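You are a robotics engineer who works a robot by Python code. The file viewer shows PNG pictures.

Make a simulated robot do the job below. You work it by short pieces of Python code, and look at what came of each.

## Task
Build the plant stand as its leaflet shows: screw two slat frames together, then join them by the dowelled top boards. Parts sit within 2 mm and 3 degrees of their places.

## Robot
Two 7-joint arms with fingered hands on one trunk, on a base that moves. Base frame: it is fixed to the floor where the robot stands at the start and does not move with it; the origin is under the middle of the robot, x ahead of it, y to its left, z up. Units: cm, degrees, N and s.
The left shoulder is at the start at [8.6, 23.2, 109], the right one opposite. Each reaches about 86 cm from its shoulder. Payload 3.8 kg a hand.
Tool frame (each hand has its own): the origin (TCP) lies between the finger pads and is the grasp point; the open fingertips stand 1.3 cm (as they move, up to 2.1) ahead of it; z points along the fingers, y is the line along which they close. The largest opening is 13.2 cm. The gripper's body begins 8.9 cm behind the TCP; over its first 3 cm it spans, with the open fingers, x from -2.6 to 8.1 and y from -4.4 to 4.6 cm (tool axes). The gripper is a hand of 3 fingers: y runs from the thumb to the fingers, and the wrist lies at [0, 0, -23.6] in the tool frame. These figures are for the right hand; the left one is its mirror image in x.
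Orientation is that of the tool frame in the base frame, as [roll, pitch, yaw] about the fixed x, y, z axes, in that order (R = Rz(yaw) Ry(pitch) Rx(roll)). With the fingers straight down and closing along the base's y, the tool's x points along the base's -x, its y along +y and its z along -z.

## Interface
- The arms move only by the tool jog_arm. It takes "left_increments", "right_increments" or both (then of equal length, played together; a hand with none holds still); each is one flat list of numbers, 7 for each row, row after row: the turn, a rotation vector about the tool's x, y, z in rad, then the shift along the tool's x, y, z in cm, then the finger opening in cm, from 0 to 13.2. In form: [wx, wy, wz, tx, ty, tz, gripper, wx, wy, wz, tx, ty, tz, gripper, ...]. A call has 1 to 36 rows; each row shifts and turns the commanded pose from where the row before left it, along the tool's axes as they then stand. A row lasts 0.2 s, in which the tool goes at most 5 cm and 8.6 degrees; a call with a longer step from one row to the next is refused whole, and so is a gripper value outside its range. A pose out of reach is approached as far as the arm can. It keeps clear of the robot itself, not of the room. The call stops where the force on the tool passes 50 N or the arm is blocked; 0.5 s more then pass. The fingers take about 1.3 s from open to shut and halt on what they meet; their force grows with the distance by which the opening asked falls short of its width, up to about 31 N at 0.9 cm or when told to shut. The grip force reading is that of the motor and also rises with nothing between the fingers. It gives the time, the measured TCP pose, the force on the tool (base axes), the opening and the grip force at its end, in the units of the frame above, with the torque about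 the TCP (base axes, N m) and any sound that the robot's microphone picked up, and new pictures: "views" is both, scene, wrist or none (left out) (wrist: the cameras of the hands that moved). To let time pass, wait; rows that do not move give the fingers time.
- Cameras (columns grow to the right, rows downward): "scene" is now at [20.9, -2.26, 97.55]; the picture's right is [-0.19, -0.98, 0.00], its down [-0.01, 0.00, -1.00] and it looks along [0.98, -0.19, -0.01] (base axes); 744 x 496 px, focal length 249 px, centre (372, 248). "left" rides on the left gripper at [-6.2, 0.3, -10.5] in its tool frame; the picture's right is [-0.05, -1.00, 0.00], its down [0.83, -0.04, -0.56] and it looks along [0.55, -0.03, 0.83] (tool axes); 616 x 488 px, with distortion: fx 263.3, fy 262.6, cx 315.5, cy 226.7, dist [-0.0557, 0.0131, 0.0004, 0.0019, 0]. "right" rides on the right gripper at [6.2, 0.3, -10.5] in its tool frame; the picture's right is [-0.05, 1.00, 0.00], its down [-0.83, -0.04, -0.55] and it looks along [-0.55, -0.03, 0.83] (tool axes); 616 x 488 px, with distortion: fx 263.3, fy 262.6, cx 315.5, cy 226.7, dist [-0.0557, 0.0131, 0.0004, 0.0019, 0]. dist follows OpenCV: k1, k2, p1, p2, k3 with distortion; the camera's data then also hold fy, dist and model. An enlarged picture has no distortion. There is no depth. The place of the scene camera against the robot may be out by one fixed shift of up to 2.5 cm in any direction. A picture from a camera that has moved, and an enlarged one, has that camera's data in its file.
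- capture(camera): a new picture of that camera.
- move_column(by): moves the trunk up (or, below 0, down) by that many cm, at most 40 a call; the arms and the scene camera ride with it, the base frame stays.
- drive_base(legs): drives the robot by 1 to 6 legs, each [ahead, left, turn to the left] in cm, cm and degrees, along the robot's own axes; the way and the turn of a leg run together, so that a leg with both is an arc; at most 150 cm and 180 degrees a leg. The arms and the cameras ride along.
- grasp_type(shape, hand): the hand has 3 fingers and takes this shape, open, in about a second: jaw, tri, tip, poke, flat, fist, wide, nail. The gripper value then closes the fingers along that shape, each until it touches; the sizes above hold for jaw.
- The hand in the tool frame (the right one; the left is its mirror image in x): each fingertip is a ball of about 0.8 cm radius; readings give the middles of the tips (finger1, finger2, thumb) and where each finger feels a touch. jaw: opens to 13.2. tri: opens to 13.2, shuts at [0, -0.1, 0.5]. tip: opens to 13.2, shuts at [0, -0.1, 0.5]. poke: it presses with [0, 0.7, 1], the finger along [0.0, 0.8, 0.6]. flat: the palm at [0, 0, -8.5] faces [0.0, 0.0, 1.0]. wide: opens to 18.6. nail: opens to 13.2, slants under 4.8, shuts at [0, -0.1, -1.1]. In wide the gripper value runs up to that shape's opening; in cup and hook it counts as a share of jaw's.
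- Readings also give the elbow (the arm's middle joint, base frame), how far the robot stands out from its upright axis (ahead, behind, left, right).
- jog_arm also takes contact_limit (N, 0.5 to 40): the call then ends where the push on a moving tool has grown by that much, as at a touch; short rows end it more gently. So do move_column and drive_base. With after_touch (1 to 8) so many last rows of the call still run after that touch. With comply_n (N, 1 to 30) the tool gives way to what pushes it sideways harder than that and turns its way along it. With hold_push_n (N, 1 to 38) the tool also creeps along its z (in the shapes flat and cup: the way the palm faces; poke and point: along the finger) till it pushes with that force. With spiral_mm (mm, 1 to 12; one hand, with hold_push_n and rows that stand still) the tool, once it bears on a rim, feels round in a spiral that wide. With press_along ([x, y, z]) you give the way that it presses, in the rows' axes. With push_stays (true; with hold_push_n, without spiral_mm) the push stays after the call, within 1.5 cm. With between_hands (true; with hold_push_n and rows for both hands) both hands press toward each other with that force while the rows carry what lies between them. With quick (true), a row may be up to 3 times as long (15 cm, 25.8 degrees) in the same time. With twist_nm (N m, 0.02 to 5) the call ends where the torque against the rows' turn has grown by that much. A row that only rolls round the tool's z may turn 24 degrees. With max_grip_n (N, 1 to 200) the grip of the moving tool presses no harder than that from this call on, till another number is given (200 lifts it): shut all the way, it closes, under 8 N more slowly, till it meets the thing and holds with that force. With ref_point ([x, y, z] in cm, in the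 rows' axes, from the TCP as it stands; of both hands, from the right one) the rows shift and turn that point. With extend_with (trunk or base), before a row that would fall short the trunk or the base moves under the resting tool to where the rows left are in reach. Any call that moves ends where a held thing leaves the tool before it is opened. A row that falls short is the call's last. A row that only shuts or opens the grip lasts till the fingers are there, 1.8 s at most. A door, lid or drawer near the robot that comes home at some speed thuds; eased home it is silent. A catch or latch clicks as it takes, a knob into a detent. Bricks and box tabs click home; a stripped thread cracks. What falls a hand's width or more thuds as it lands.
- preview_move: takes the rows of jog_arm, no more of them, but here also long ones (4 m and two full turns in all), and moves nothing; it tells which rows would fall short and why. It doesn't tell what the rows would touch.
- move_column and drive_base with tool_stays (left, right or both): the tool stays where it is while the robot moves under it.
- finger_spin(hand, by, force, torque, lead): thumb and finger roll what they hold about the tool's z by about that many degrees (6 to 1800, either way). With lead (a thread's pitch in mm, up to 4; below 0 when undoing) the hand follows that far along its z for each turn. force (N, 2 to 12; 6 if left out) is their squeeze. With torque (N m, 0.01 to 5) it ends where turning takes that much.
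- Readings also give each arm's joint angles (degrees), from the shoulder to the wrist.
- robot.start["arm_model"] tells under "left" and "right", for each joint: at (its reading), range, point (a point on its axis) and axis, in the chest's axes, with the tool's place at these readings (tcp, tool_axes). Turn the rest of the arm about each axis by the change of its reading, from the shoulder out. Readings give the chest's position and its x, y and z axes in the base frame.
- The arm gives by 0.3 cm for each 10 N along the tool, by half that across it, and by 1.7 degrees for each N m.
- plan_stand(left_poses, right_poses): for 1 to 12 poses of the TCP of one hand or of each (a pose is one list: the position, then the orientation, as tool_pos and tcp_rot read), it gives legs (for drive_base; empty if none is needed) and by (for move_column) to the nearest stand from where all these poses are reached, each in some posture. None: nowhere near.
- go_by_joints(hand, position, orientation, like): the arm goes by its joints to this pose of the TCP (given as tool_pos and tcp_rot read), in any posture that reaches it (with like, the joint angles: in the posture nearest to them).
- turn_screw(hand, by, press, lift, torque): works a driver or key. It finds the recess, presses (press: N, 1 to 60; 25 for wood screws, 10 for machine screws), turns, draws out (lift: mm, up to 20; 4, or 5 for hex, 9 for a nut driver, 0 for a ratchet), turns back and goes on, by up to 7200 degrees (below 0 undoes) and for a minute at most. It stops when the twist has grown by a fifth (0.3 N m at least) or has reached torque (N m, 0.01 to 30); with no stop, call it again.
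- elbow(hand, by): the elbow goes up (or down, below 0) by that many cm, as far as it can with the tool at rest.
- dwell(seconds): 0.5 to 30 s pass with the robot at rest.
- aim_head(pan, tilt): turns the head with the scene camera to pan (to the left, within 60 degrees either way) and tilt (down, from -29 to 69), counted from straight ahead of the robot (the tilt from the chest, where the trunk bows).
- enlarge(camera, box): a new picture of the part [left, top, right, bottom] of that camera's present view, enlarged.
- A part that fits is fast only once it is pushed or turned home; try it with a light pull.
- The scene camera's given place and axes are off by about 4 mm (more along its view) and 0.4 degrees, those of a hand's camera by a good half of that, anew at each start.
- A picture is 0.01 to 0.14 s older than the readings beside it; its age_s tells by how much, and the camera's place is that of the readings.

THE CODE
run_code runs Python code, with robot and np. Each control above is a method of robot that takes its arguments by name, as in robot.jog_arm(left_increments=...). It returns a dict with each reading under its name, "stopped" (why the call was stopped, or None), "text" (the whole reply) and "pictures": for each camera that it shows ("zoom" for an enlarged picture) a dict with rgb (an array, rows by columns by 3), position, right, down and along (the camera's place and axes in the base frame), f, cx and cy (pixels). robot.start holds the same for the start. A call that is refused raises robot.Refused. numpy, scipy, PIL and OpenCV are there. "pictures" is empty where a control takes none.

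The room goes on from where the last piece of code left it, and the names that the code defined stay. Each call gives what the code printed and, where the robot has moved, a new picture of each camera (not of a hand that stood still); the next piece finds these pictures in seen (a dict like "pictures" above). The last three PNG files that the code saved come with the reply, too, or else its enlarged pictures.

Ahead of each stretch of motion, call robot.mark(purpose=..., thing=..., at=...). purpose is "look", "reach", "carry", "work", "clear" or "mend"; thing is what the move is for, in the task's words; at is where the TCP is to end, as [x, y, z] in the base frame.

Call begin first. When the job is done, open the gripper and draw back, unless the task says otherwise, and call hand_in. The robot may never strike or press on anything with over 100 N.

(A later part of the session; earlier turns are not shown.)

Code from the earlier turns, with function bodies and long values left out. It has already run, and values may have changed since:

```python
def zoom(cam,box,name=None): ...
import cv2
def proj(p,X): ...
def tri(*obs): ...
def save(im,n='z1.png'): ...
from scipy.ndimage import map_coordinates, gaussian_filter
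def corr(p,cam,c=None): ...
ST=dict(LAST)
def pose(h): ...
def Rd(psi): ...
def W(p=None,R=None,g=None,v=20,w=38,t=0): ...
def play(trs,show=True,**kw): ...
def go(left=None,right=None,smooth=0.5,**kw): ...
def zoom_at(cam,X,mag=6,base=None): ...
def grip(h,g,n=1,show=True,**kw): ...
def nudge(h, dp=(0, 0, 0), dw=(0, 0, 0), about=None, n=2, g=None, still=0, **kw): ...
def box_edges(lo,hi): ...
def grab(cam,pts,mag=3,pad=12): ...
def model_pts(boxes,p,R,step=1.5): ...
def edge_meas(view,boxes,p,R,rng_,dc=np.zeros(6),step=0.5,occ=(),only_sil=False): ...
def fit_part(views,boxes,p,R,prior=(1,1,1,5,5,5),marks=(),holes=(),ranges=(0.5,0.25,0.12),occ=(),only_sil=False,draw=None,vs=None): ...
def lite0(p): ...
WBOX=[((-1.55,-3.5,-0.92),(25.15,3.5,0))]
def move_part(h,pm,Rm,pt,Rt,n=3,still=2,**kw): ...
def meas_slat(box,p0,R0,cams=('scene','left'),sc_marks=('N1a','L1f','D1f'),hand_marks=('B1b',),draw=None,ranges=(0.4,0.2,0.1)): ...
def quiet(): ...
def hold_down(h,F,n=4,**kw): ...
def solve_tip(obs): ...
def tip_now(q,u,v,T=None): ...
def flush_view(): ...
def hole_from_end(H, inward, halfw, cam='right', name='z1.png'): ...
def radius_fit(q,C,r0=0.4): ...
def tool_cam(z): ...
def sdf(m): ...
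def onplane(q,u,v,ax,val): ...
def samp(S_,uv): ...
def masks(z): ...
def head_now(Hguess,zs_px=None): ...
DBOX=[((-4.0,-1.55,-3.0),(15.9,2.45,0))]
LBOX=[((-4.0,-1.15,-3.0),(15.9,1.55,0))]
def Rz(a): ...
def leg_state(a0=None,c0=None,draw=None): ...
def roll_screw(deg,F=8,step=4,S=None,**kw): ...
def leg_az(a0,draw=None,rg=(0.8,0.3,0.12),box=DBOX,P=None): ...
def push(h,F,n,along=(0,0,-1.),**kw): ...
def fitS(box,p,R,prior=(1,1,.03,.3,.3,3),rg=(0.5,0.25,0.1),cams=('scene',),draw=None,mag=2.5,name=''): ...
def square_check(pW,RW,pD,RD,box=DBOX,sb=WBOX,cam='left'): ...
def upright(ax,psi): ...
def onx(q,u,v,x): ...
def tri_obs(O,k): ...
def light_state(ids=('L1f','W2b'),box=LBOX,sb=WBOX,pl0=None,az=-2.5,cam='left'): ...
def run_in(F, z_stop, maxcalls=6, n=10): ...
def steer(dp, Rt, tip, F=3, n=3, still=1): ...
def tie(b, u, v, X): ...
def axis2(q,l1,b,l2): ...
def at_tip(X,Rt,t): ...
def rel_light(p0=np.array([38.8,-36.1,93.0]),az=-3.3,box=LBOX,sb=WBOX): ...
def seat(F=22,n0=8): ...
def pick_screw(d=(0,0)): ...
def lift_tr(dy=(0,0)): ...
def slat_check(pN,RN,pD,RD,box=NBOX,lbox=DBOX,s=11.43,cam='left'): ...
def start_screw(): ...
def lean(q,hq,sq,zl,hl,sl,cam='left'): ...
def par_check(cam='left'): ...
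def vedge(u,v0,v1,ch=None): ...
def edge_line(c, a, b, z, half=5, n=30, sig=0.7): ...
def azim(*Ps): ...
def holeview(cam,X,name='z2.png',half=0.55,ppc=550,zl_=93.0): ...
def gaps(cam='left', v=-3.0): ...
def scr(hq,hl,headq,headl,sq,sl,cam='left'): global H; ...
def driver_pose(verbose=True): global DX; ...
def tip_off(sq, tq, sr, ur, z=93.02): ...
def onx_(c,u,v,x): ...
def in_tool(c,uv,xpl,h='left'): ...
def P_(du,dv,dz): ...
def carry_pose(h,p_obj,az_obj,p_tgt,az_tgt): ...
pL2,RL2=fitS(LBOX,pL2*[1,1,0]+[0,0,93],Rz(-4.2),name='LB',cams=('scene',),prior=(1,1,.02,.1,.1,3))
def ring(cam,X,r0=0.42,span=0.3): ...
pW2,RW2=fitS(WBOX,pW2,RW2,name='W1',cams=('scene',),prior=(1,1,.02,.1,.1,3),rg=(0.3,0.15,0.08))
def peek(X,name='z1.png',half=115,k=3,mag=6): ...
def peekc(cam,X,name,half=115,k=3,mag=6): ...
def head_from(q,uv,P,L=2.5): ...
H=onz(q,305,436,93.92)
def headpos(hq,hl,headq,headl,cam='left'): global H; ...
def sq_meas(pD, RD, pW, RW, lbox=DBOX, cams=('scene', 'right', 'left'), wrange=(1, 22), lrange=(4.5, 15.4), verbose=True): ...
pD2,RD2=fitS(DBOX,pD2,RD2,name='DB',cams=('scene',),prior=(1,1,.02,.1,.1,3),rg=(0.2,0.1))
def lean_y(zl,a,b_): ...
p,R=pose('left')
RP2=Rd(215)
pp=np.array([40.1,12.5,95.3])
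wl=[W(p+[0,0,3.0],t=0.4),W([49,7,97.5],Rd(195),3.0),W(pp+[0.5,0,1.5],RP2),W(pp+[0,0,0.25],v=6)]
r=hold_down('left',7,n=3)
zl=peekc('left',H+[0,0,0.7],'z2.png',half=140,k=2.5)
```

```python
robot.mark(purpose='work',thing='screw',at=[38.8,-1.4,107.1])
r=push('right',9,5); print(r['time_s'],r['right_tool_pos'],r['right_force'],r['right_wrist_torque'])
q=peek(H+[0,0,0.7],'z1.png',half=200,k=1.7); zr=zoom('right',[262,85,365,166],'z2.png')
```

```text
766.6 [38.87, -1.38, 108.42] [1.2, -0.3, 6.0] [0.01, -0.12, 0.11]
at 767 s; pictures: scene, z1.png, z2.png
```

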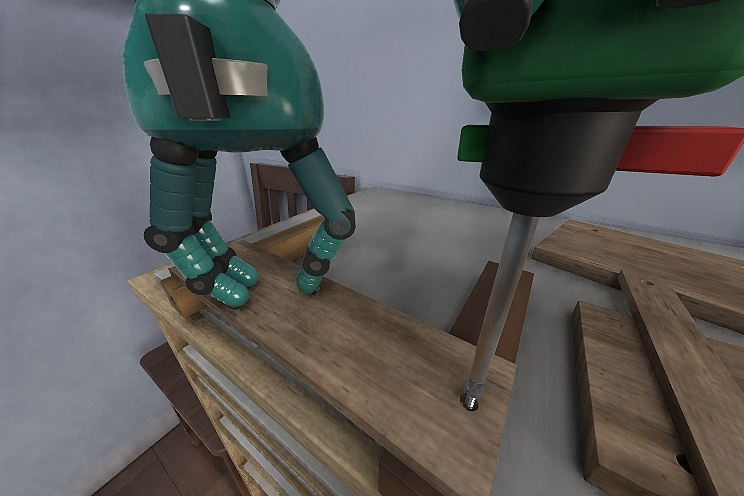

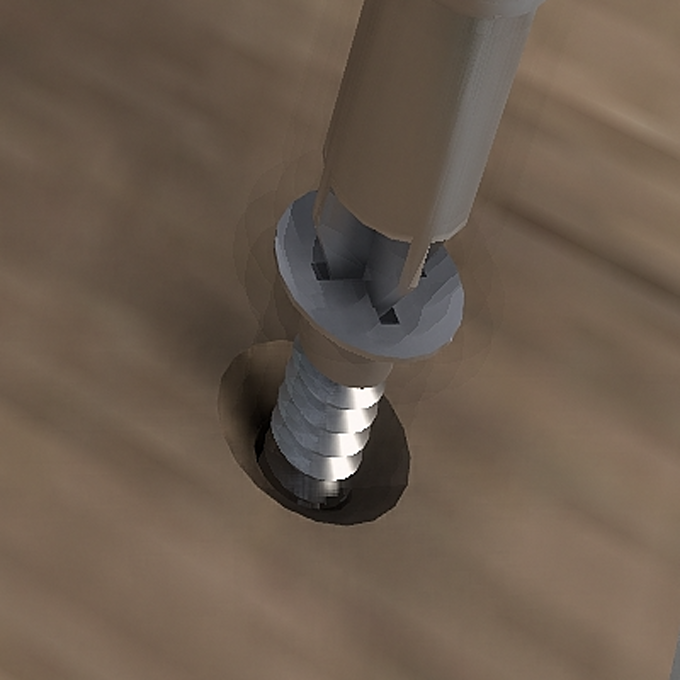

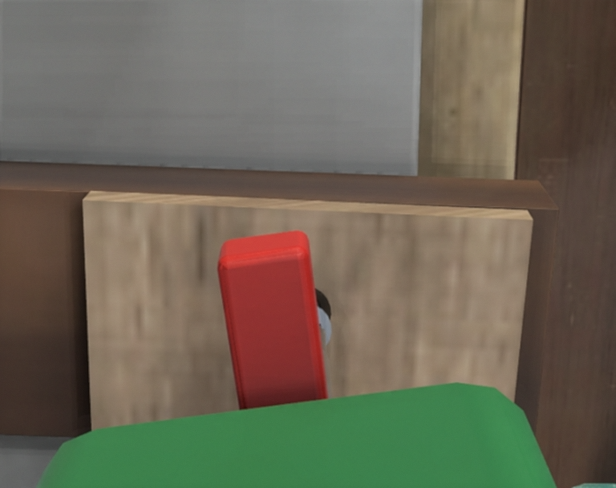

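```python
r=push('right',12,5); print(r['time_s'],r['right_tool_pos'],r['right_force'],r['right_wrist_torque'])
r=hold_down('right',3,n=2)
q=peek(H+[0,0,0.7],'z1.png',half=200,k=1.7)
pW2,RW2=fitS(WBOX,pW2,RW2,name='W1',cams=('scene',),prior=(1,1,.02,.1,.1,3),rg=(0.4,0.2,0.08))
pD2,RD2=fitS(DBOX,pD2,RD2,name='DB',cams=('scene',),prior=(1,1,.02,.1,.1,3),rg=(0.3,0.1))
o=sq_meas(pD2,RD2,pW2,RW2,cams=('scene',))
```

```text
768.8 [38.79, -1.45, 108.26] [0.5, 0.2, 8.0] [-0.02, -0.11, 0.11]
t=769.9 stopped=None
 right pos [38.77, -1.46, 108.28] rot [-179.6, -2.3, -89.5] F [0.6, 0.5, -1.6] T [0.03, -0.13, 0.12] w 3.53 gf 30.8 q [113.8, 29.0, -72.5, 103.6, -70.3, 91.0, 98.9] elb [40.33, -30.35, 131.77]
  right joints allow a turn about the tool's z of: [130.0, -270.0]
  left_still pressing with: 7
  left_touch: [[-1.15, 2.22, 1.48], [1.17, 2.23, 1.52], [0.04, -2.73, 1.33]]
  right_still pressing with: 3
  right_touch: [[1.11, 2.01, 0.45], [-1.26, 2.23, 0.62], [-0.02, -2.16, 0.34]]
fit n [154] mad [0.005] sd [0.021 0.018 0.015 0.06  0.092 0.051] view corr [[-0.0, 0.0, 0.0, -0.0, 0.0, -0.0]]
W1 [40.854 21.896 93.915] [ -0.017  -0.048 -94.91 ]
fit n [72] mad [0.021] sd [0.032 0.018 0.017 0.099 0.081 0.064] view corr [[-0.0, 0.01, 0.0, -0.0, 0.0, -0.0]]
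DB [38.722 -1.685 92.996] [-0.01  -0.238 -4.664]
scene {'L0': (-4.99, 10.8, 0.001, 0.01), 'L1': (-4.97, 10.8, 0.001, 0.0), 'W0': (85.11, 12.0, 0.001, -0.0), 'W1': (85.13, 21.0, 0.003, 0.0)}
at 770 s; pictures: scene, z1.png
```

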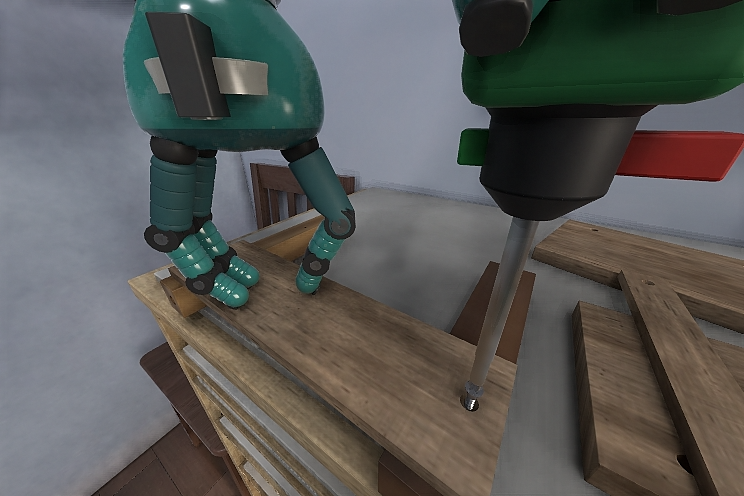

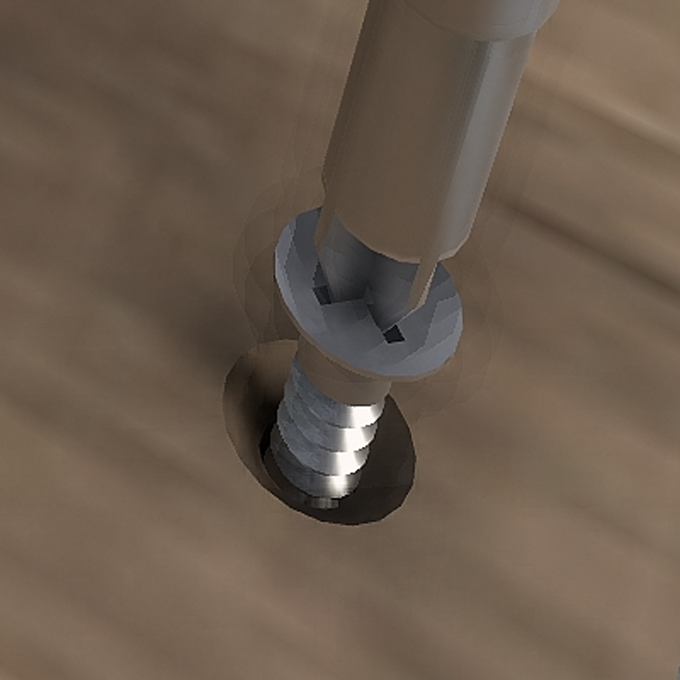

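```python
m=pD2+RD2@[10,0,0]; RD2=Rz(-4.98); pD2=m-RD2@[10,0,0]; pD2[2]=93
pgD=pD2+RD2@[13.3,0.42,0]; pgD[2]=92.15; RGD=Rd(180-4.98+0.9)
robot.mark(purpose='reach',thing='dark leg',at=pgD.round(1).tolist())
p,R=pose('left')
r=go(left=[W(p+[0.3,0,1.5],g=5.4,t=0.3),W([49.5,6,97.5],Rd(192)),W(pgD+[0,0.3,3.2],RGD),W(pgD,g=5.0,v=7)])
p,R=pose('left'); print(RD2.T@(p-pD2))
r=grip('left',0,n=2)
o=sq_meas(pD2,RD2,pW2,RW2,cams=('scene','left'))
```

```text
t=773.4 stopped=None
 left pos [52.03, -2.26, 91.81] rot [179.7, 0.0, 176.0] F [0.0, 0.2, -0.3] T [0.02, 0.04, 0.02] w 4.92 gf 0.0 q [79.4, 35.6, -65.2, 95.2, -100.0, 93.9, -20.6] elb [40.85, 25.24, 114.09]
  left joints allow a turn about the tool's z of: [150.0, -200.0]
  right_still pressing with: 3
  right_touch: [[1.03, 2.17, 0.39], [-1.19, 2.16, 0.6], [-0.03, -2.13, 0.22]]
  left err [ 0.017  0.106 -0.34 ] 0.31 deg
[13.308  0.527 -1.19 ]
t=774.7 stopped=None
 left pos [52.0, -2.31, 91.64] rot [179.6, -0.2, 176.0] F [0.0, -0.9, 0.0] T [0.05, -0.02, 0.03] w 3.42 gf 30.9 q [79.3, 35.6, -65.2, 95.1, -100.1, 93.9, -20.6] elb [40.32, 24.96, 114.1]
  left joints allow a turn about the tool's z of: [150.0, -200.0]
  left_touch: [[-1.1, 1.94, 0.49], [1.2, 1.88, 0.43], [0.01, -2.11, 0.36]]
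  right_still pressing with: 3
  right_touch: [[1.09, 2.08, 0.39], [-1.19, 2.23, 0.59], [-0.02, -2.1, 0.31]]
  tips [[-1.17, 2.33, 0.49], [1.25, 2.36, 0.44], [0.02, -2.66, 0.45]]
scene {'L0': (-5.36, 10.7, 0.005, -0.04), 'L1': (-5.29, 10.7, 0.002, -0.03), 'W0': (85.06, 21.0, 0.001, -0.0), 'W1': (85.1, 21.0, 0.003, 0.0)}
left {'L0': (-5.41, 10.9, 0.002, 0.04), 'L1': (-5.3, 9.0, 0.003, 0.04), 'W0': (84.68, 2.9, 0.003, 0.48)}
at 775 s; pictures: scene, left, 2254_zoom.png, 2256_zoom.png, 2258_zoom.png
```

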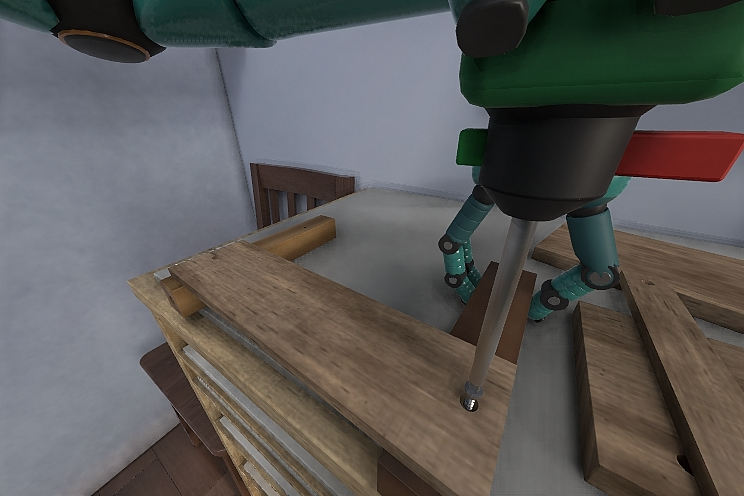

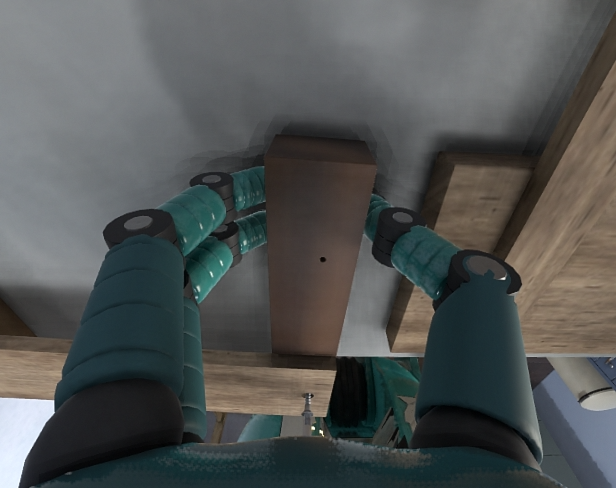

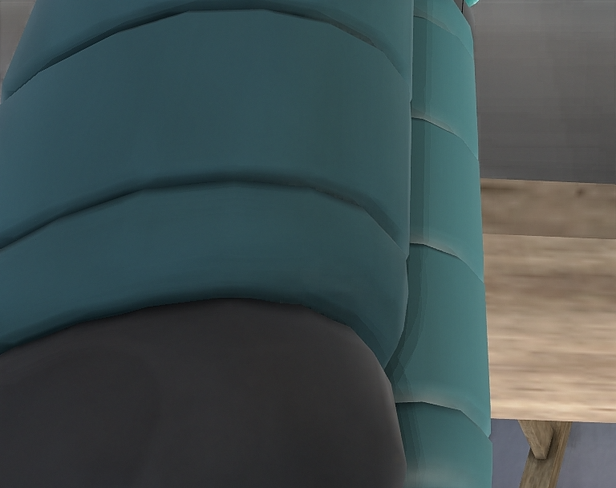

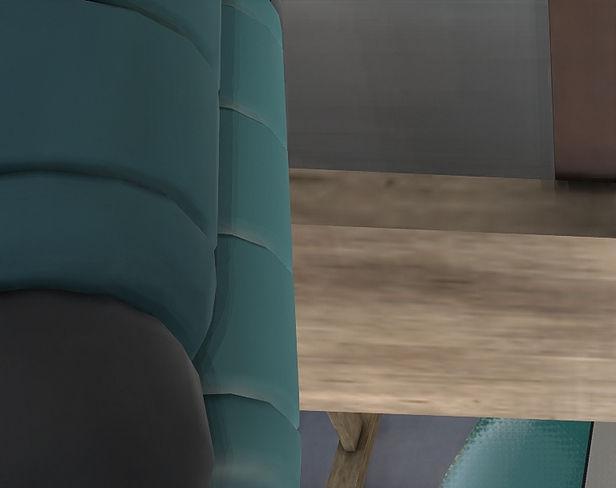

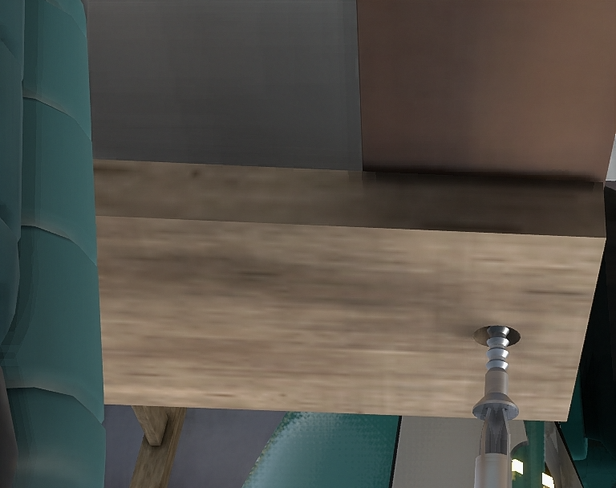

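```python
robot.mark(purpose='work',thing='screw',at=[38.8,-1.4,107.1])
r=nudge('left',(0.02,0.2,0),(0,0,0.6),n=1,show=False)
r=run_in(17,107.5)
o=sq_meas(pD2,RD2,pW2,RW2,cams=('scene',))
q=peek(H+[0,0,0.3],'z1.png',half=200,k=1.7); zl=peekc('left',H+[0,0,0.3],'z2.png',half=115,k=3); headz=None
```

```text
777.8 [38.73, -1.31, 107.87] [-0.1, 0.0, 12.7] [-0.03, -0.1, 0.14] L [0.9, -0.3, -0.1] [0.05, 0.04, -0.05] None []
779.8 [38.72, -1.32, 107.71] [0.0, 0.0, 12.9] [-0.03, -0.1, 0.27] L [-0.2, -1.7, 0.8] [0.03, 0.0, -0.03] None []
782.6 [38.81, -1.22, 107.62] [0.9, 0.2, 11.8] [-0.03, -0.12, 0.27] L [-0.6, -1.0, -0.1] [0.04, -0.02, -0.04] None []
785.2 [38.67, -1.36, 107.33] [0.6, 0.1, 12.8] [0.0, -0.14, 0.3] L [0.2, -1.7, 1.0] [0.02, 0.0, -0.08] None []
scene {'L0': (-5.09, 10.7, 0.005, 0.09), 'L1': (-5.13, 10.9, 0.002, 0.09), 'W0': (84.75, 21.1, 0.001, 0.04), 'W1': (84.77, 21.1, 0.003, 0.03)}
at 787 s; pictures: scene, right, z1.png, z2.png
```

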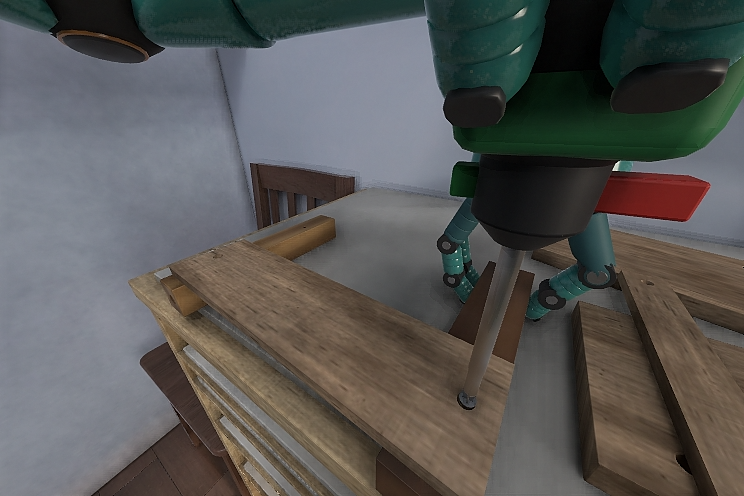

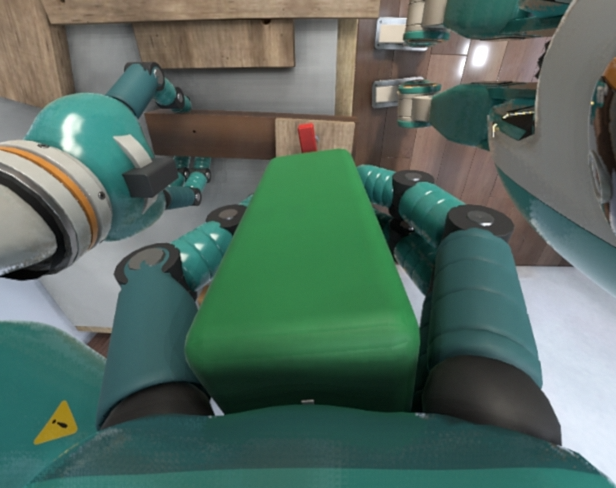

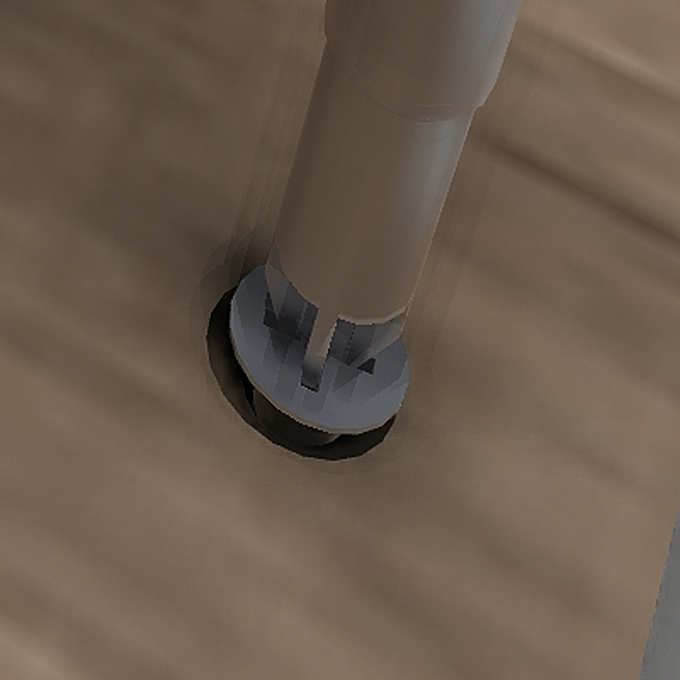

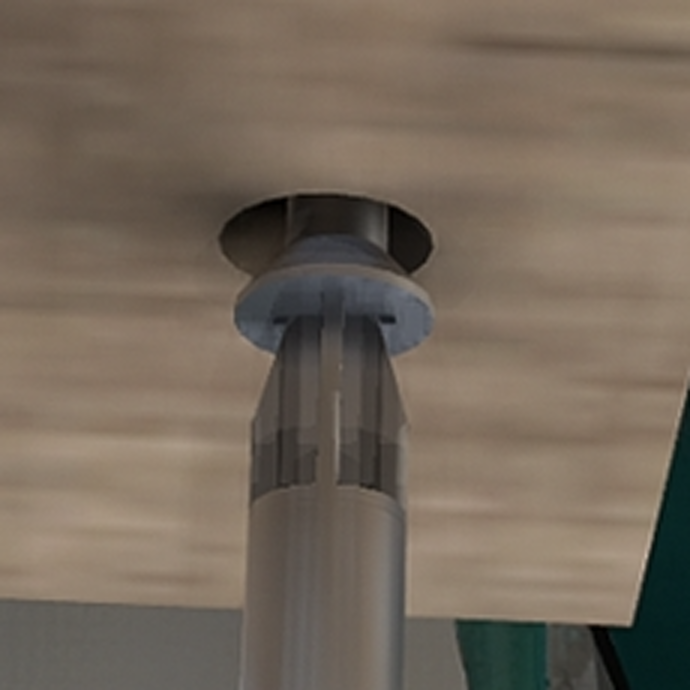

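```python
r=nudge('left',(0.01,0.08,0),(0,0,0.2),n=1,show=False)
r=seat(25,n0=10)
o=sq_meas(pD2,RD2,pW2,RW2,cams=('scene',))
q=peek(H+[0,0,0.1],'z1.png',half=200,k=1.7); zl=peekc('left',H+[0,0,0.1],'z2.png',half=115,k=3)
```

```text
789.9 [38.78, -1.33, 106.88] [1.3, 0.5, 22.6] [0.01, -0.15, 0.62] L [0.1, -3.3, -1.0] [0.03, 0.02, -0.03] None []
scene {'L0': (-5.14, 10.9, 0.004, 0.13), 'L1': (-5.11, 10.9, 0.001, 0.12), 'W0': (84.44, 21.2, 0.001, 0.07), 'W1': (84.44, 21.2, 0.003, 0.08)}
at 791 s; pictures: scene, right, z1.png, z2.png
```

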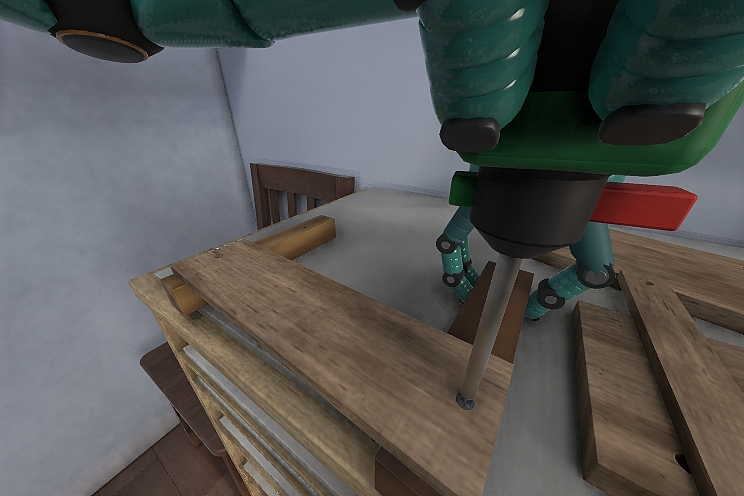

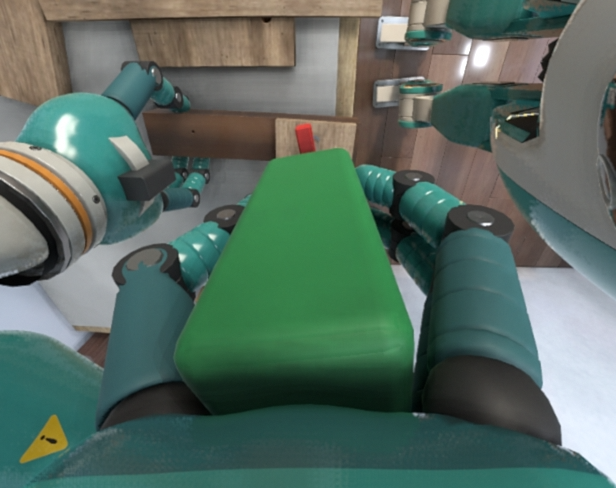

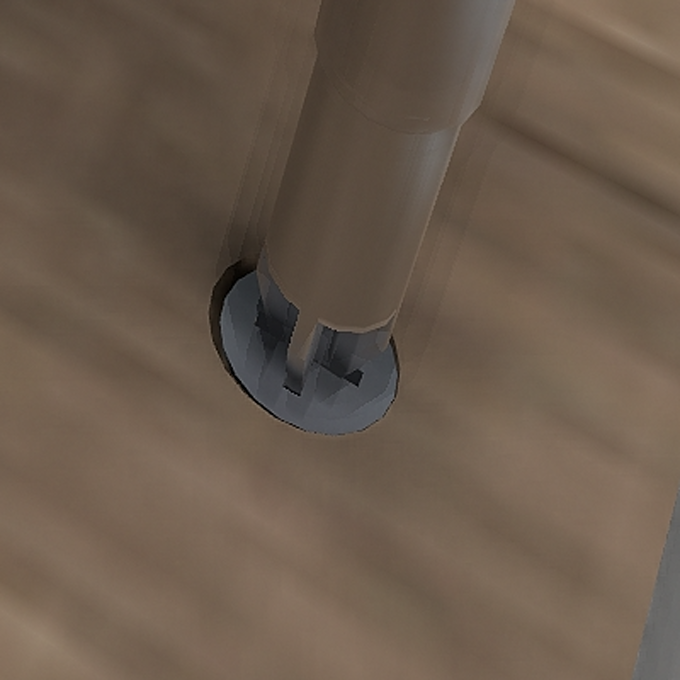

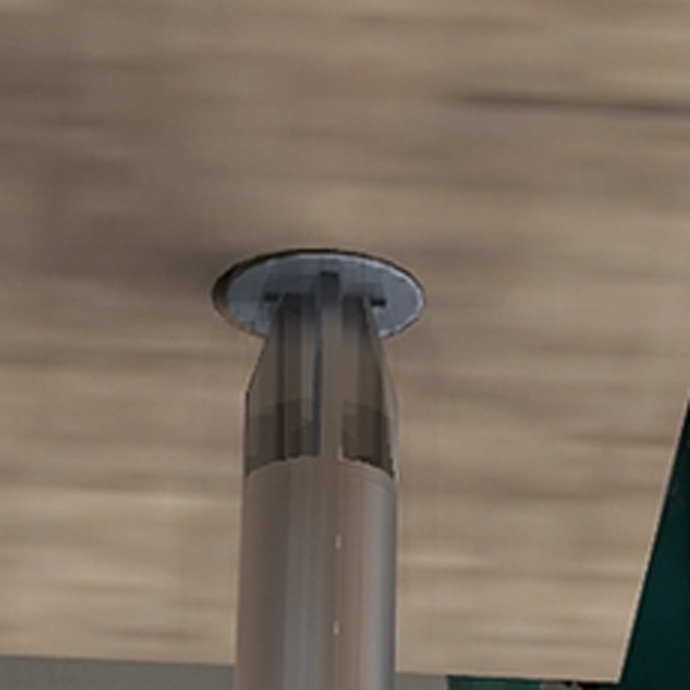

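```python
p,R=pose('right'); r=play({'right':[(p,R,0),(p+[0,0,0.5],R,0),(p+[0,0,0.85],R,0)]},show=False)
r=hold_down('right',5,n=2)
pW2,RW2=fitS(WBOX,pW2+[0.2,0,0],Rz(-95.56),name='W1',cams=('scene',),prior=(1,1,.02,.1,.1,3),rg=(0.4,0.2,0.08))
pL2,RL2=fitS(LBOX,pL2,RL2,name='LB',cams=('scene',),prior=(1,1,.02,.1,.1,3),rg=(0.4,0.2,0.1))
pgL=np.array([40.55,22.1,93])+Rz(-4.3)@[13.3,0.2,0]; pgL[2]=95.3; RGL=Rd(180-4.3+1.0)
robot.mark(purpose='reach',thing='light leg',at=[float(pgL[0]),float(pgL[1]),92.2])
p,R=pose('left'); r=grip('left',4.8,show=False)
r=go(left=[W(p+[0,0,3.5],t=0.4),W([53.5,15,97],g=4.4),W(pgL+[0,0,0.3],RGL),W(pgL,v=8)])
pLl,RLl=fitS(LBOX,pL2,RL2,name='LB left',cams=('left',),prior=(1,1,.02,.1,.1,3),rg=(0.5,0.25,0.1),draw='z1.png')
p,R=pose('left'); print(RLl.T@(p-pLl))
```

```text
t=792.9 stopped=None
 right pos [38.72, -1.42, 106.9] rot [-179.0, -2.4, -89.8] F [1.0, 0.0, 2.4] T [-0.01, -0.11, 0.2] w 3.75 gf 31.0 q [112.9, 28.7, -73.6, 104.8, -72.1, 89.6, 99.9] elb [40.52, -30.14, 131.02]
  right joints allow a turn about the tool's z of: [130.0, -270.0]
  left_touch: [[-1.04, 1.92, 0.51], [1.17, 1.9, 0.48], [-0.01, -2.12, 0.4]]
  right_still pressing with: 5
  right_touch: [[1.15, 1.96, 0.45], [-1.19, 2.24, 0.65], [0.07, -2.05, 0.32]]
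fit n [175] mad [0.006] sd [0.02  0.018 0.015 0.058 0.091 0.049] view corr [[0.0, 0.01, 0.0, -0.01, -0.0, 0.0]]
W1 [40.966 22.068 93.927] [  0.081  -0.069 -95.319]
fit n [75] mad [0.015] sd [0.024 0.047 0.018 0.098 0.074 0.166] view corr [[0.0, -0.01, -0.0, 0.01, -0.0, 0.0]]
LB [40.621 22.524 92.955] [-0.034 -0.051 -4.929]
t=797.1 stopped=None
 left pos [53.68, 21.29, 94.95] rot [-179.9, 0.0, 176.8] F [0.1, 0.1, 0.2] T [-0.01, 0.0, -0.01] w 4.24 gf 0.1 q [69.4, 68.0, -56.9, 100.8, -92.6, 91.9, -46.4] elb [31.14, 41.05, 117.43]
  left joints allow a turn about the tool's z of: [120.0, -220.0]
  right_still pressing with: 5
  right_touch: [[1.09, 2.02, 0.51], [-1.22, 2.34, 0.58], [0.17, -2.05, 0.3]]
  left err [-0.148 -0.012 -0.35 ] 0.14 deg
fit n [88] mad [0.012] sd [0.093 0.101 0.02  0.098 0.091 0.129] view corr [[-0.0, -0.01, 0.02, -0.01, 0.0, 0.0]]
LB left [40.868 22.324 92.956] [-0.031 -0.069 -4.317]
[12.856 -0.068  1.978]
at 797 s; pictures: scene, left, z1.png
```

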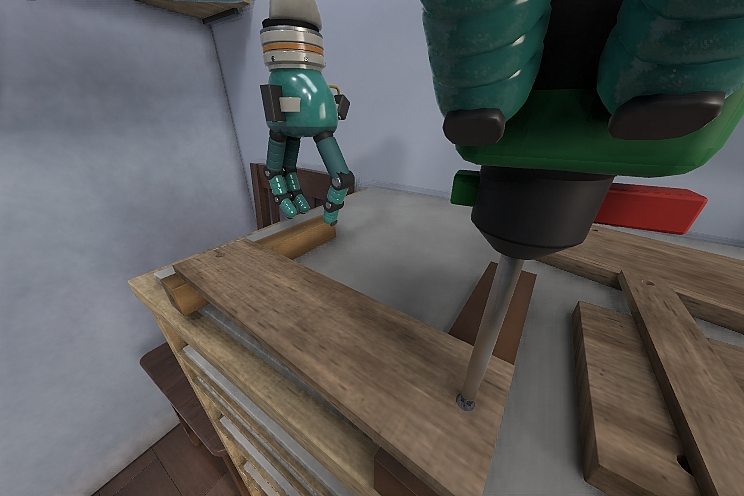

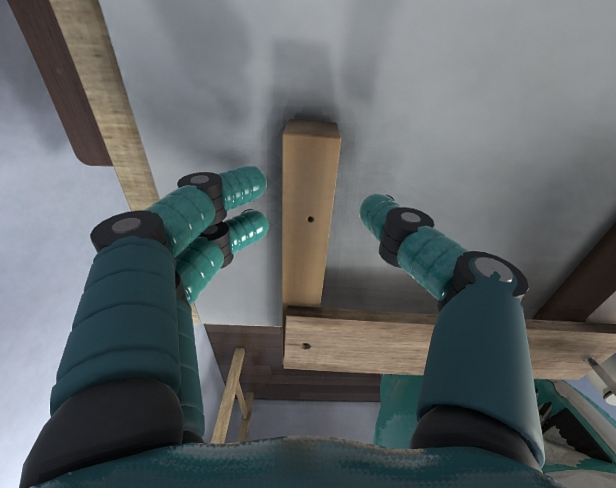

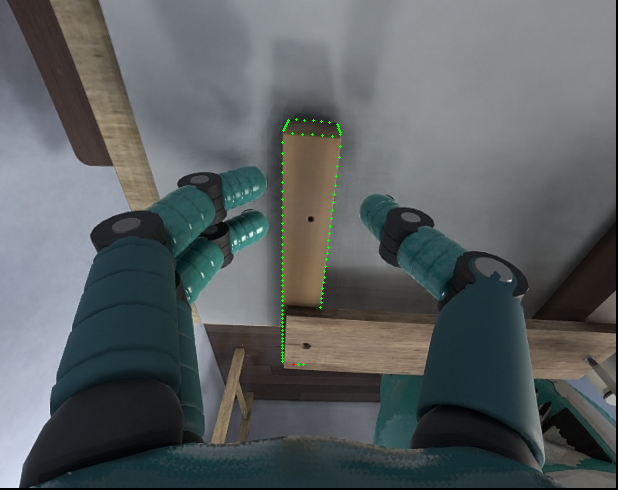

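```python
p,R=pose('left'); v_=RLl[:,1]; u_=RLl[:,0]
tr=[(p,R,4.4),(p+.2*v_+.15*u_+[0,0,-1.1],R,4.4),(p+.25*v_+.2*u_+[0,0,-2.2],R,4.0),(p+.25*v_+.2*u_+[0,0,-2.75],R,3.5),(p+.25*v_+.2*u_+[0,0,-2.75],R,0),(p+.25*v_+.2*u_+[0,0,-2.75],R,0)]
r=play({'left':tr})
def dark_dot(cam,X,r0=0.13,span=0.45):
    z=zoom_at(cam,X,mag=6); c=corr(z,cam); g=cv2.GaussianBlur(z['rgb'].astype(np.float32).sum(2),(0,0),1.0); th=np.linspace(0,2*np.pi,24,endpoint=False); cs=np.c_[np.cos(th),np.sin(th),0*th]
    def samp(P): uv=proj(c,P); return map_coordinates(g,[uv[:,1],uv[:,0]],order=1,mode='nearest')
    X=np.array(X,float)
    for sp,st in((span,0.04),(0.05,0.01)):
        X0=X.copy(); best=-1e9
        for dx in np.arange(-sp,sp+1e-6,st):
            for dy in np.arange(-sp,sp+1e-6,st):
                Xc=X0+[dx,dy,0]; s=np.sort(samp(Xc+1.35*r0*cs))[:16].mean()-samp(Xc+0.7*r0*cs).mean()
                if s>best: best,X=s,Xc
    return X,c
def light_meas(pL,RL,Ha):
    F={};Hh={}
    for cam in('scene','left'):
        X,c=dark_dot(cam,pL+RL@[11.43,0,0]); F[cam]=(X,c)
        X,c,im=ring(cam,Ha,span=0.45); Hh[cam]=(X,c); save(im,'z1.png' if cam=='scene' else 'z2.png')
    Ft,e1=tri(*[(c,*proj(c,X)[0]) for X,c in F.values()]); Ht,e2=tri(*[(c,*proj(c,X)[0]) for X,c in Hh.values()])
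    print('foot',{k:v[0].round(2) for k,v in F.items()},Ft,e1); print('hole',{k:v[0].round(2) for k,v in Hh.items()},Ht,e2)
    for k in F: d=(F[k][0]-Hh[k][0])[:2]; print(k,'dist %.2f az %.2f'%(np.linalg.norm(d),np.degrees(np.arctan2(d[1],d[0]))))
    d=(Ft-Ht)[:2]; print('tri dist %.2f az %.2f'%(np.linalg.norm(d),np.degrees(np.arctan2(d[1],d[0]))))
    return F,Hh
F_,H_=light_meas(np.array([40.7,22.3,93.0]),Rz(-4.4),[41.05,22.05,93.92])
pLl=F_['left'][0]-Rz(-4.4)@[11.43,0,0]
o=sq_meas(pLl,Rz(-4.4),H_['left'][0],Rz(-95.4),lbox=LBOX,cams=('left',),wrange=(-1,20))
o=sq_meas(F_['scene'][0]-Rz(-4.4)@[11.43,0,0],Rz(-4.4),pW2,RW2,lbox=LBOX,cams=('scene',))
```

```text
t=799.7 stopped=None
 left pos [54.09, 21.4, 92.21] rot [180.0, 0.0, 176.8] F [-0.3, 0.1, -0.7] T [0.06, -0.03, -0.06] w 2.28 gf 30.9 q [67.1, 66.9, -58.1, 99.9, -95.0, 89.3, -47.1] elb [31.29, 40.55, 116.57]
  left joints allow a turn about the tool's z of: [120.0, -220.0]
  left_touch: [[-1.13, 1.26, 0.51], [1.16, 1.36, 0.49], [0.07, -1.34, 0.32]]
  right_still pressing with: 5
  right_touch: [[1.1, 2.0, 0.53], [-1.14, 2.21, 0.62], [0.11, -2.08, 0.3]]
  left err [ 0.192 -0.124  0.01 ] 0.10 deg
foot {'scene': array([52.09, 21.33, 93.  ]), 'left': array([52.18, 21.41, 93.  ])} [52.151 21.41  92.962] [0.007, 0.007]
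hole {'scene': array([41.33, 22.04, 93.92]), 'left': array([41.43, 22.  , 93.92])} [41.341 22.024 93.902] [0.026, 0.026]
scene dist 10.78 az -3.77
left dist 10.76 az -3.15
tri dist 10.83 az -3.25
left {'L0': (-4.77, 10.9, 0.004, 0.02), 'L1': (-4.7, 9.0, 0.002, -0.01), 'W0': (83.84, 9.0, 0.004, -0.04), 'W1': (83.86, 21.2, 0.003, -0.12)}
scene {'L0': (-4.61, 5.2, 0.004, 0.21), 'L1': (-4.67, 7.9, 0.005, 0.1), 'W0': (84.87, 18.0, 0.08, 0.07), 'W1': (83.69, 18.3, 0.003, 0.15)}
at 800 s; pictures: scene, left, z1.png, z2.png
```

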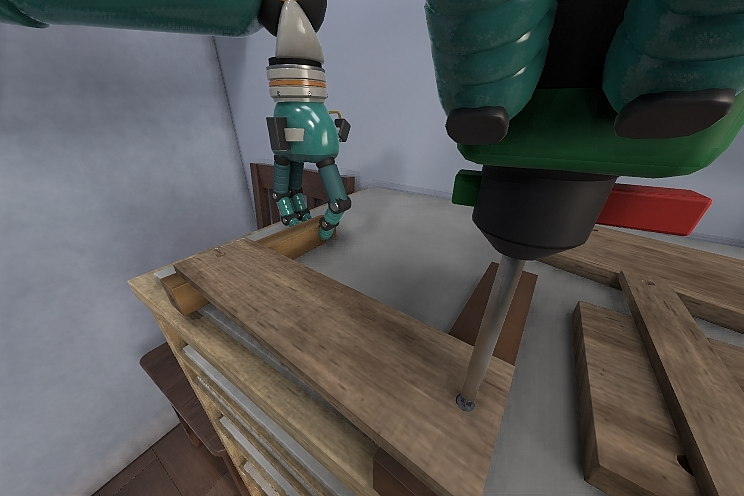

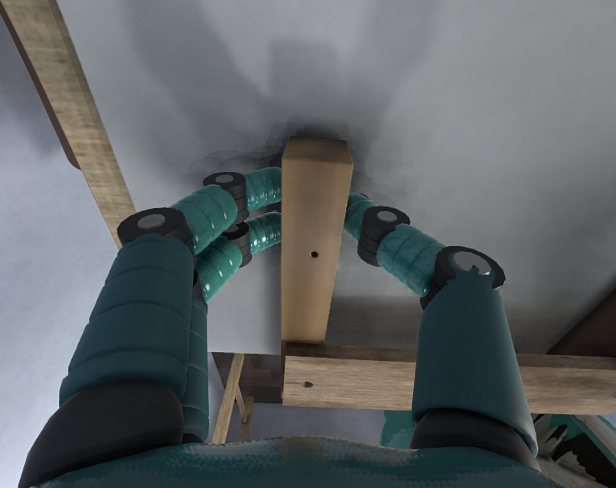

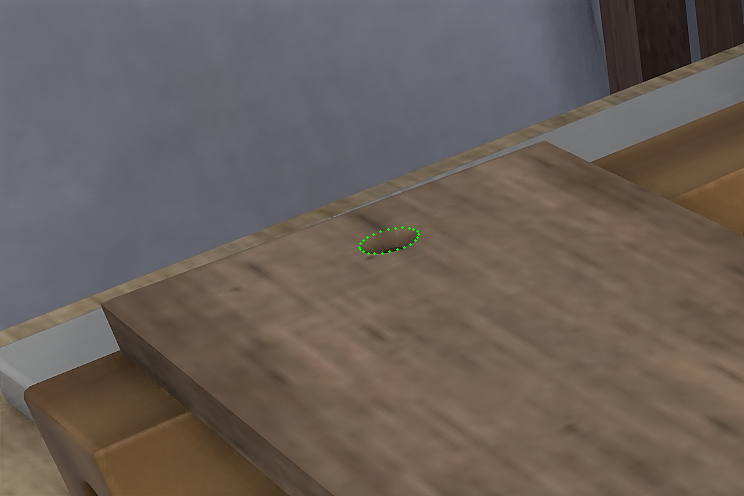

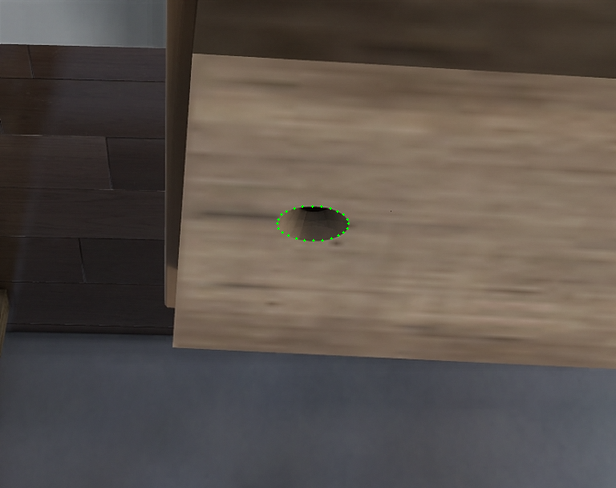

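```python
print(ST['right_wrist_torque'],ST['right_force'])
RW2=Rz(-96.25); pW2=np.array([41.33,22.0,93.92])
pW2,RW2=fitS(WBOX,pW2,RW2,name='W1',cams=('scene',),prior=(1,1,.02,.1,.1,3),rg=(0.3,0.15,0.08))
Hd_=pW2+RW2@[23.58,0,-0.92]; print(Hd_)
o=sq_meas(Hd_,Rz(-5.8),pW2,RW2,cams=('scene',))
```

```text
[-0.01, -0.11, 0.08] [0.9, -0.1, 1.0]
fit n [178] mad [0.004] sd [0.02  0.018 0.015 0.057 0.09  0.049] view corr [[0.0, 0.0, 0.0, -0.0, 0.0, -0.0]]
W1 [41.33  22.023 93.925] [ -0.008   0.027 -96.259]
[38.759 -1.416 92.994]
scene {'L0': (-6.13, 10.9, 0.002, -0.09), 'L1': (-6.11, 10.8, 0.001, -0.1), 'W0': (83.73, 21.0, 0.001, -0.0), 'W1': (83.7, 21.0, 0.003, -0.0)}
at 800 s; pictures: 2523_zoom.png, 2525_zoom.png, 2527_zoom.png
```

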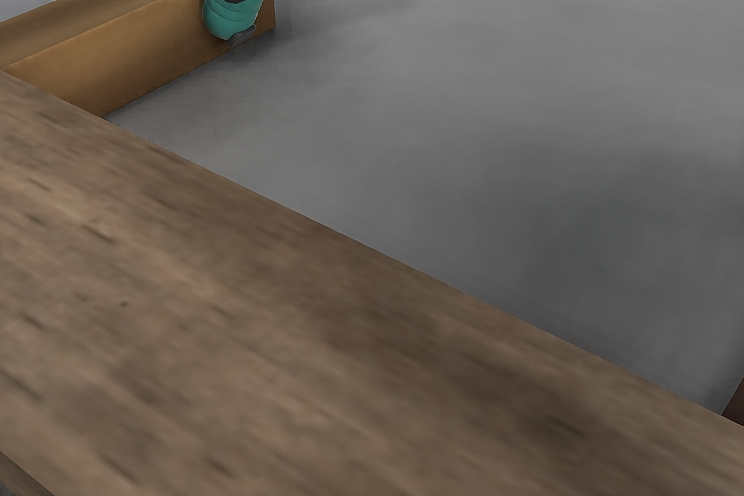

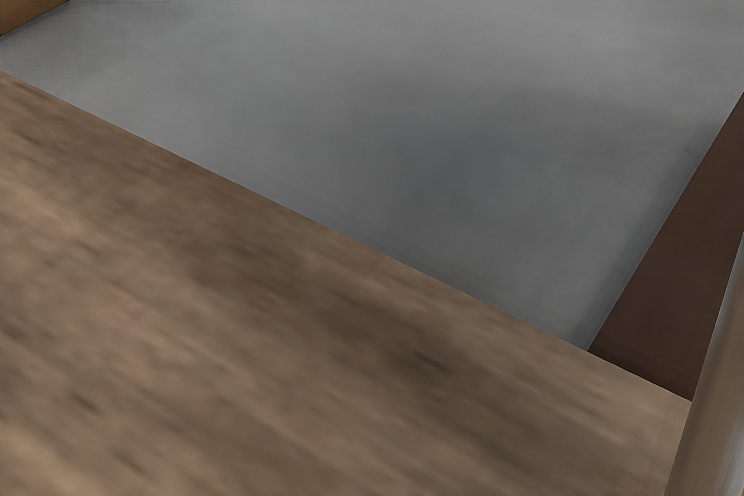

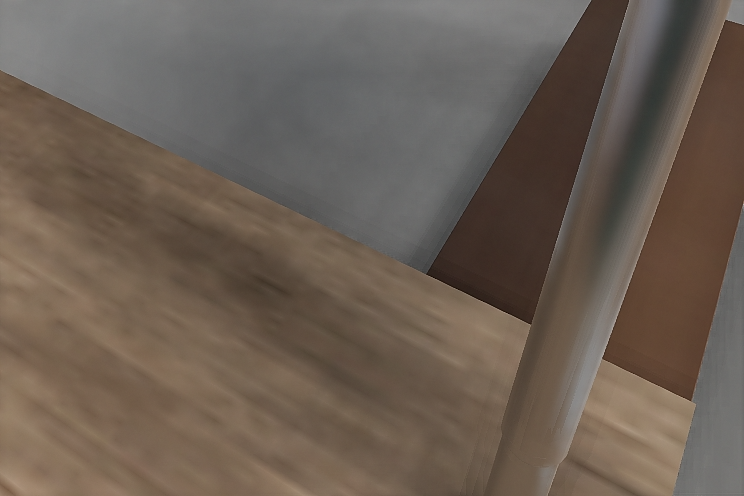

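```python
robot.mark(purpose='carry',thing='light leg',at=[54.65,20.8,92.2])
r=nudge('left',(0.6,-0.33,0),(0,0,-1.3),about=[40.76,22.35,92.2],n=3,still=1)
F_,H_=light_meas(np.array([41.35,22.0,93.0]),Rz(-6.1),[41.45,22.0,93.92])
o=sq_meas(F_['left'][0]-Rz(-6.1)@[11.43,0,0],Rz(-6.1),H_['left'][0],Rz(-96.3),lbox=LBOX,cams=('left',),wrange=(-1,20))
```

```text
t=800.9 stopped=None
 left pos [54.45, 20.6, 92.32] rot [-179.7, -0.3, 175.4] F [0.3, -0.1, 0.4] T [0.05, -0.03, 0.0] w 2.29 gf 31.1 q [67.9, 65.5, -58.2, 98.3, -94.8, 89.6, -48.6] elb [31.63, 40.26, 116.4]
  left joints allow a turn about the tool's z of: [120.0, -220.0]
  left_touch: [[-1.14, 1.22, 0.58], [1.21, 1.44, 0.55], [0.07, -1.32, 0.29]]
  right_still pressing with: 5
  right_touch: [[1.1, 1.94, 0.51], [-1.26, 2.28, 0.61], [0.12, -2.07, 0.28]]
  left err [-0.215 -0.168  0.11 ] 0.44 deg
foot {'scene': array([52.85, 20.91, 93.  ]), 'left': array([52.77, 20.96, 93.  ])} [52.818 20.926 93.022] [0.039, 0.039]
hole {'scene': array([41.94, 22.04, 93.92]), 'left': array([41.94, 22.  , 93.92])} [41.93  22.008 93.926] [0.011, 0.011]
scene dist 10.96 az -5.96
left dist 10.88 az -5.51
tri dist 10.94 az -5.67
left {'L0': (-6.26, 10.9, 0.002, 0.01), 'L1': (-5.93, 7.8, 0.008, -0.01), 'W0': (83.0, 9.0, 0.004, 0.07), 'W1': (82.79, 21.2, 0.003, -0.04)}
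at 801 s; pictures: scene, left, z1.png, z2.png
```

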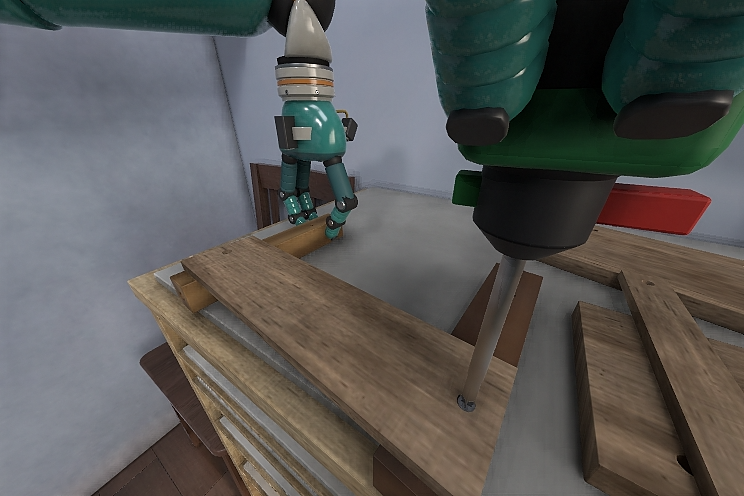

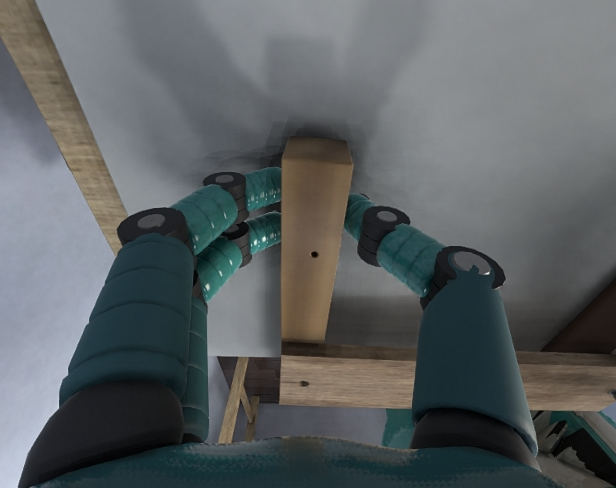

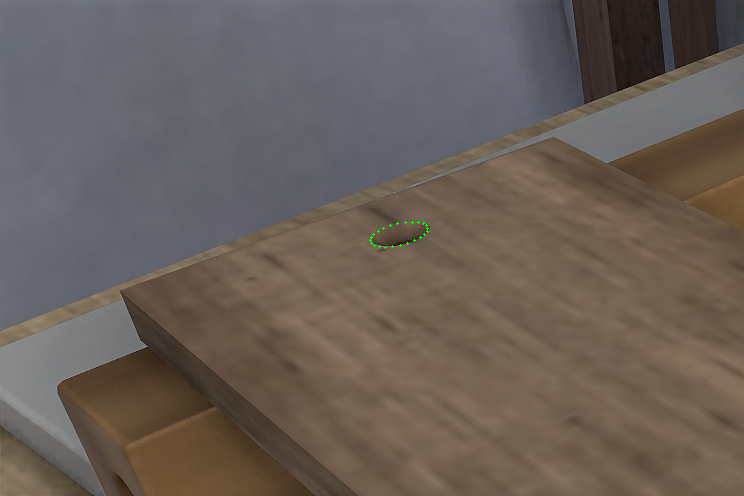

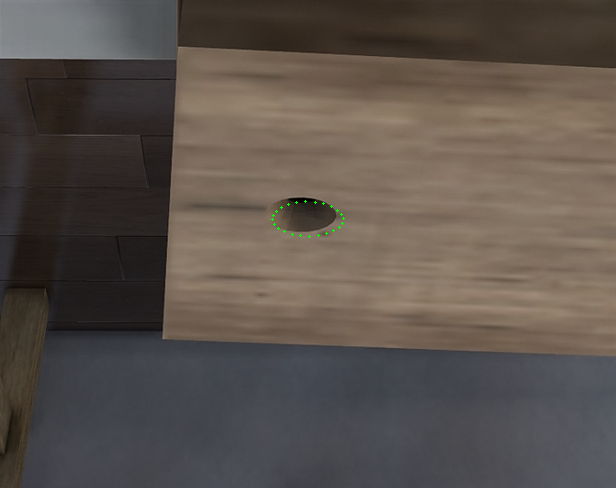

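```python
pW2,RW2=fitS(WBOX,[41.95,21.98,93.92],Rz(-97.7),name='W1',cams=('scene',),prior=(1,1,.02,.1,.1,3),rg=(0.3,0.15,0.08))
F_,H_=light_meas(np.array([41.45,22.1,93.0]),Rz(-6.1),[42.05,22.0,93.92])
o=sq_meas(F_['left'][0]-Rz(-6.1)@[11.43,0,0],Rz(-6.1),H_['left'][0],RW2,lbox=LBOX,cams=('left',),wrange=(-1,20))
```

```text
fit n [177] mad [0.004] sd [0.02  0.018 0.015 0.056 0.091 0.049] view corr [[-0.0, 0.02, 0.01, -0.01, 0.01, -0.01]]
W1 [41.912 21.902 93.952] [ -0.004   0.085 -97.69 ]
foot {'scene': array([52.83, 20.9 , 93.  ]), 'left': array([52.77, 20.96, 93.  ])} [52.81  20.927 93.014] [0.039, 0.039]
hole {'scene': array([41.97, 22.06, 93.92]), 'left': array([42.05, 22.08, 93.92])} [41.993 22.09  93.898] [0.005, 0.005]
scene dist 10.91 az -6.13
left dist 10.77 az -6.00
tri dist 10.88 az -6.14
left {'L0': (-6.26, 10.9, 0.002, 0.01), 'L1': (-5.93, 7.8, 0.008, -0.01), 'W0': (83.01, 6.0, 0.005, 0.08), 'W1': (82.78, 20.8, 0.003, 0.08)}
at 801 s; pictures: z1.png, z2.png
```

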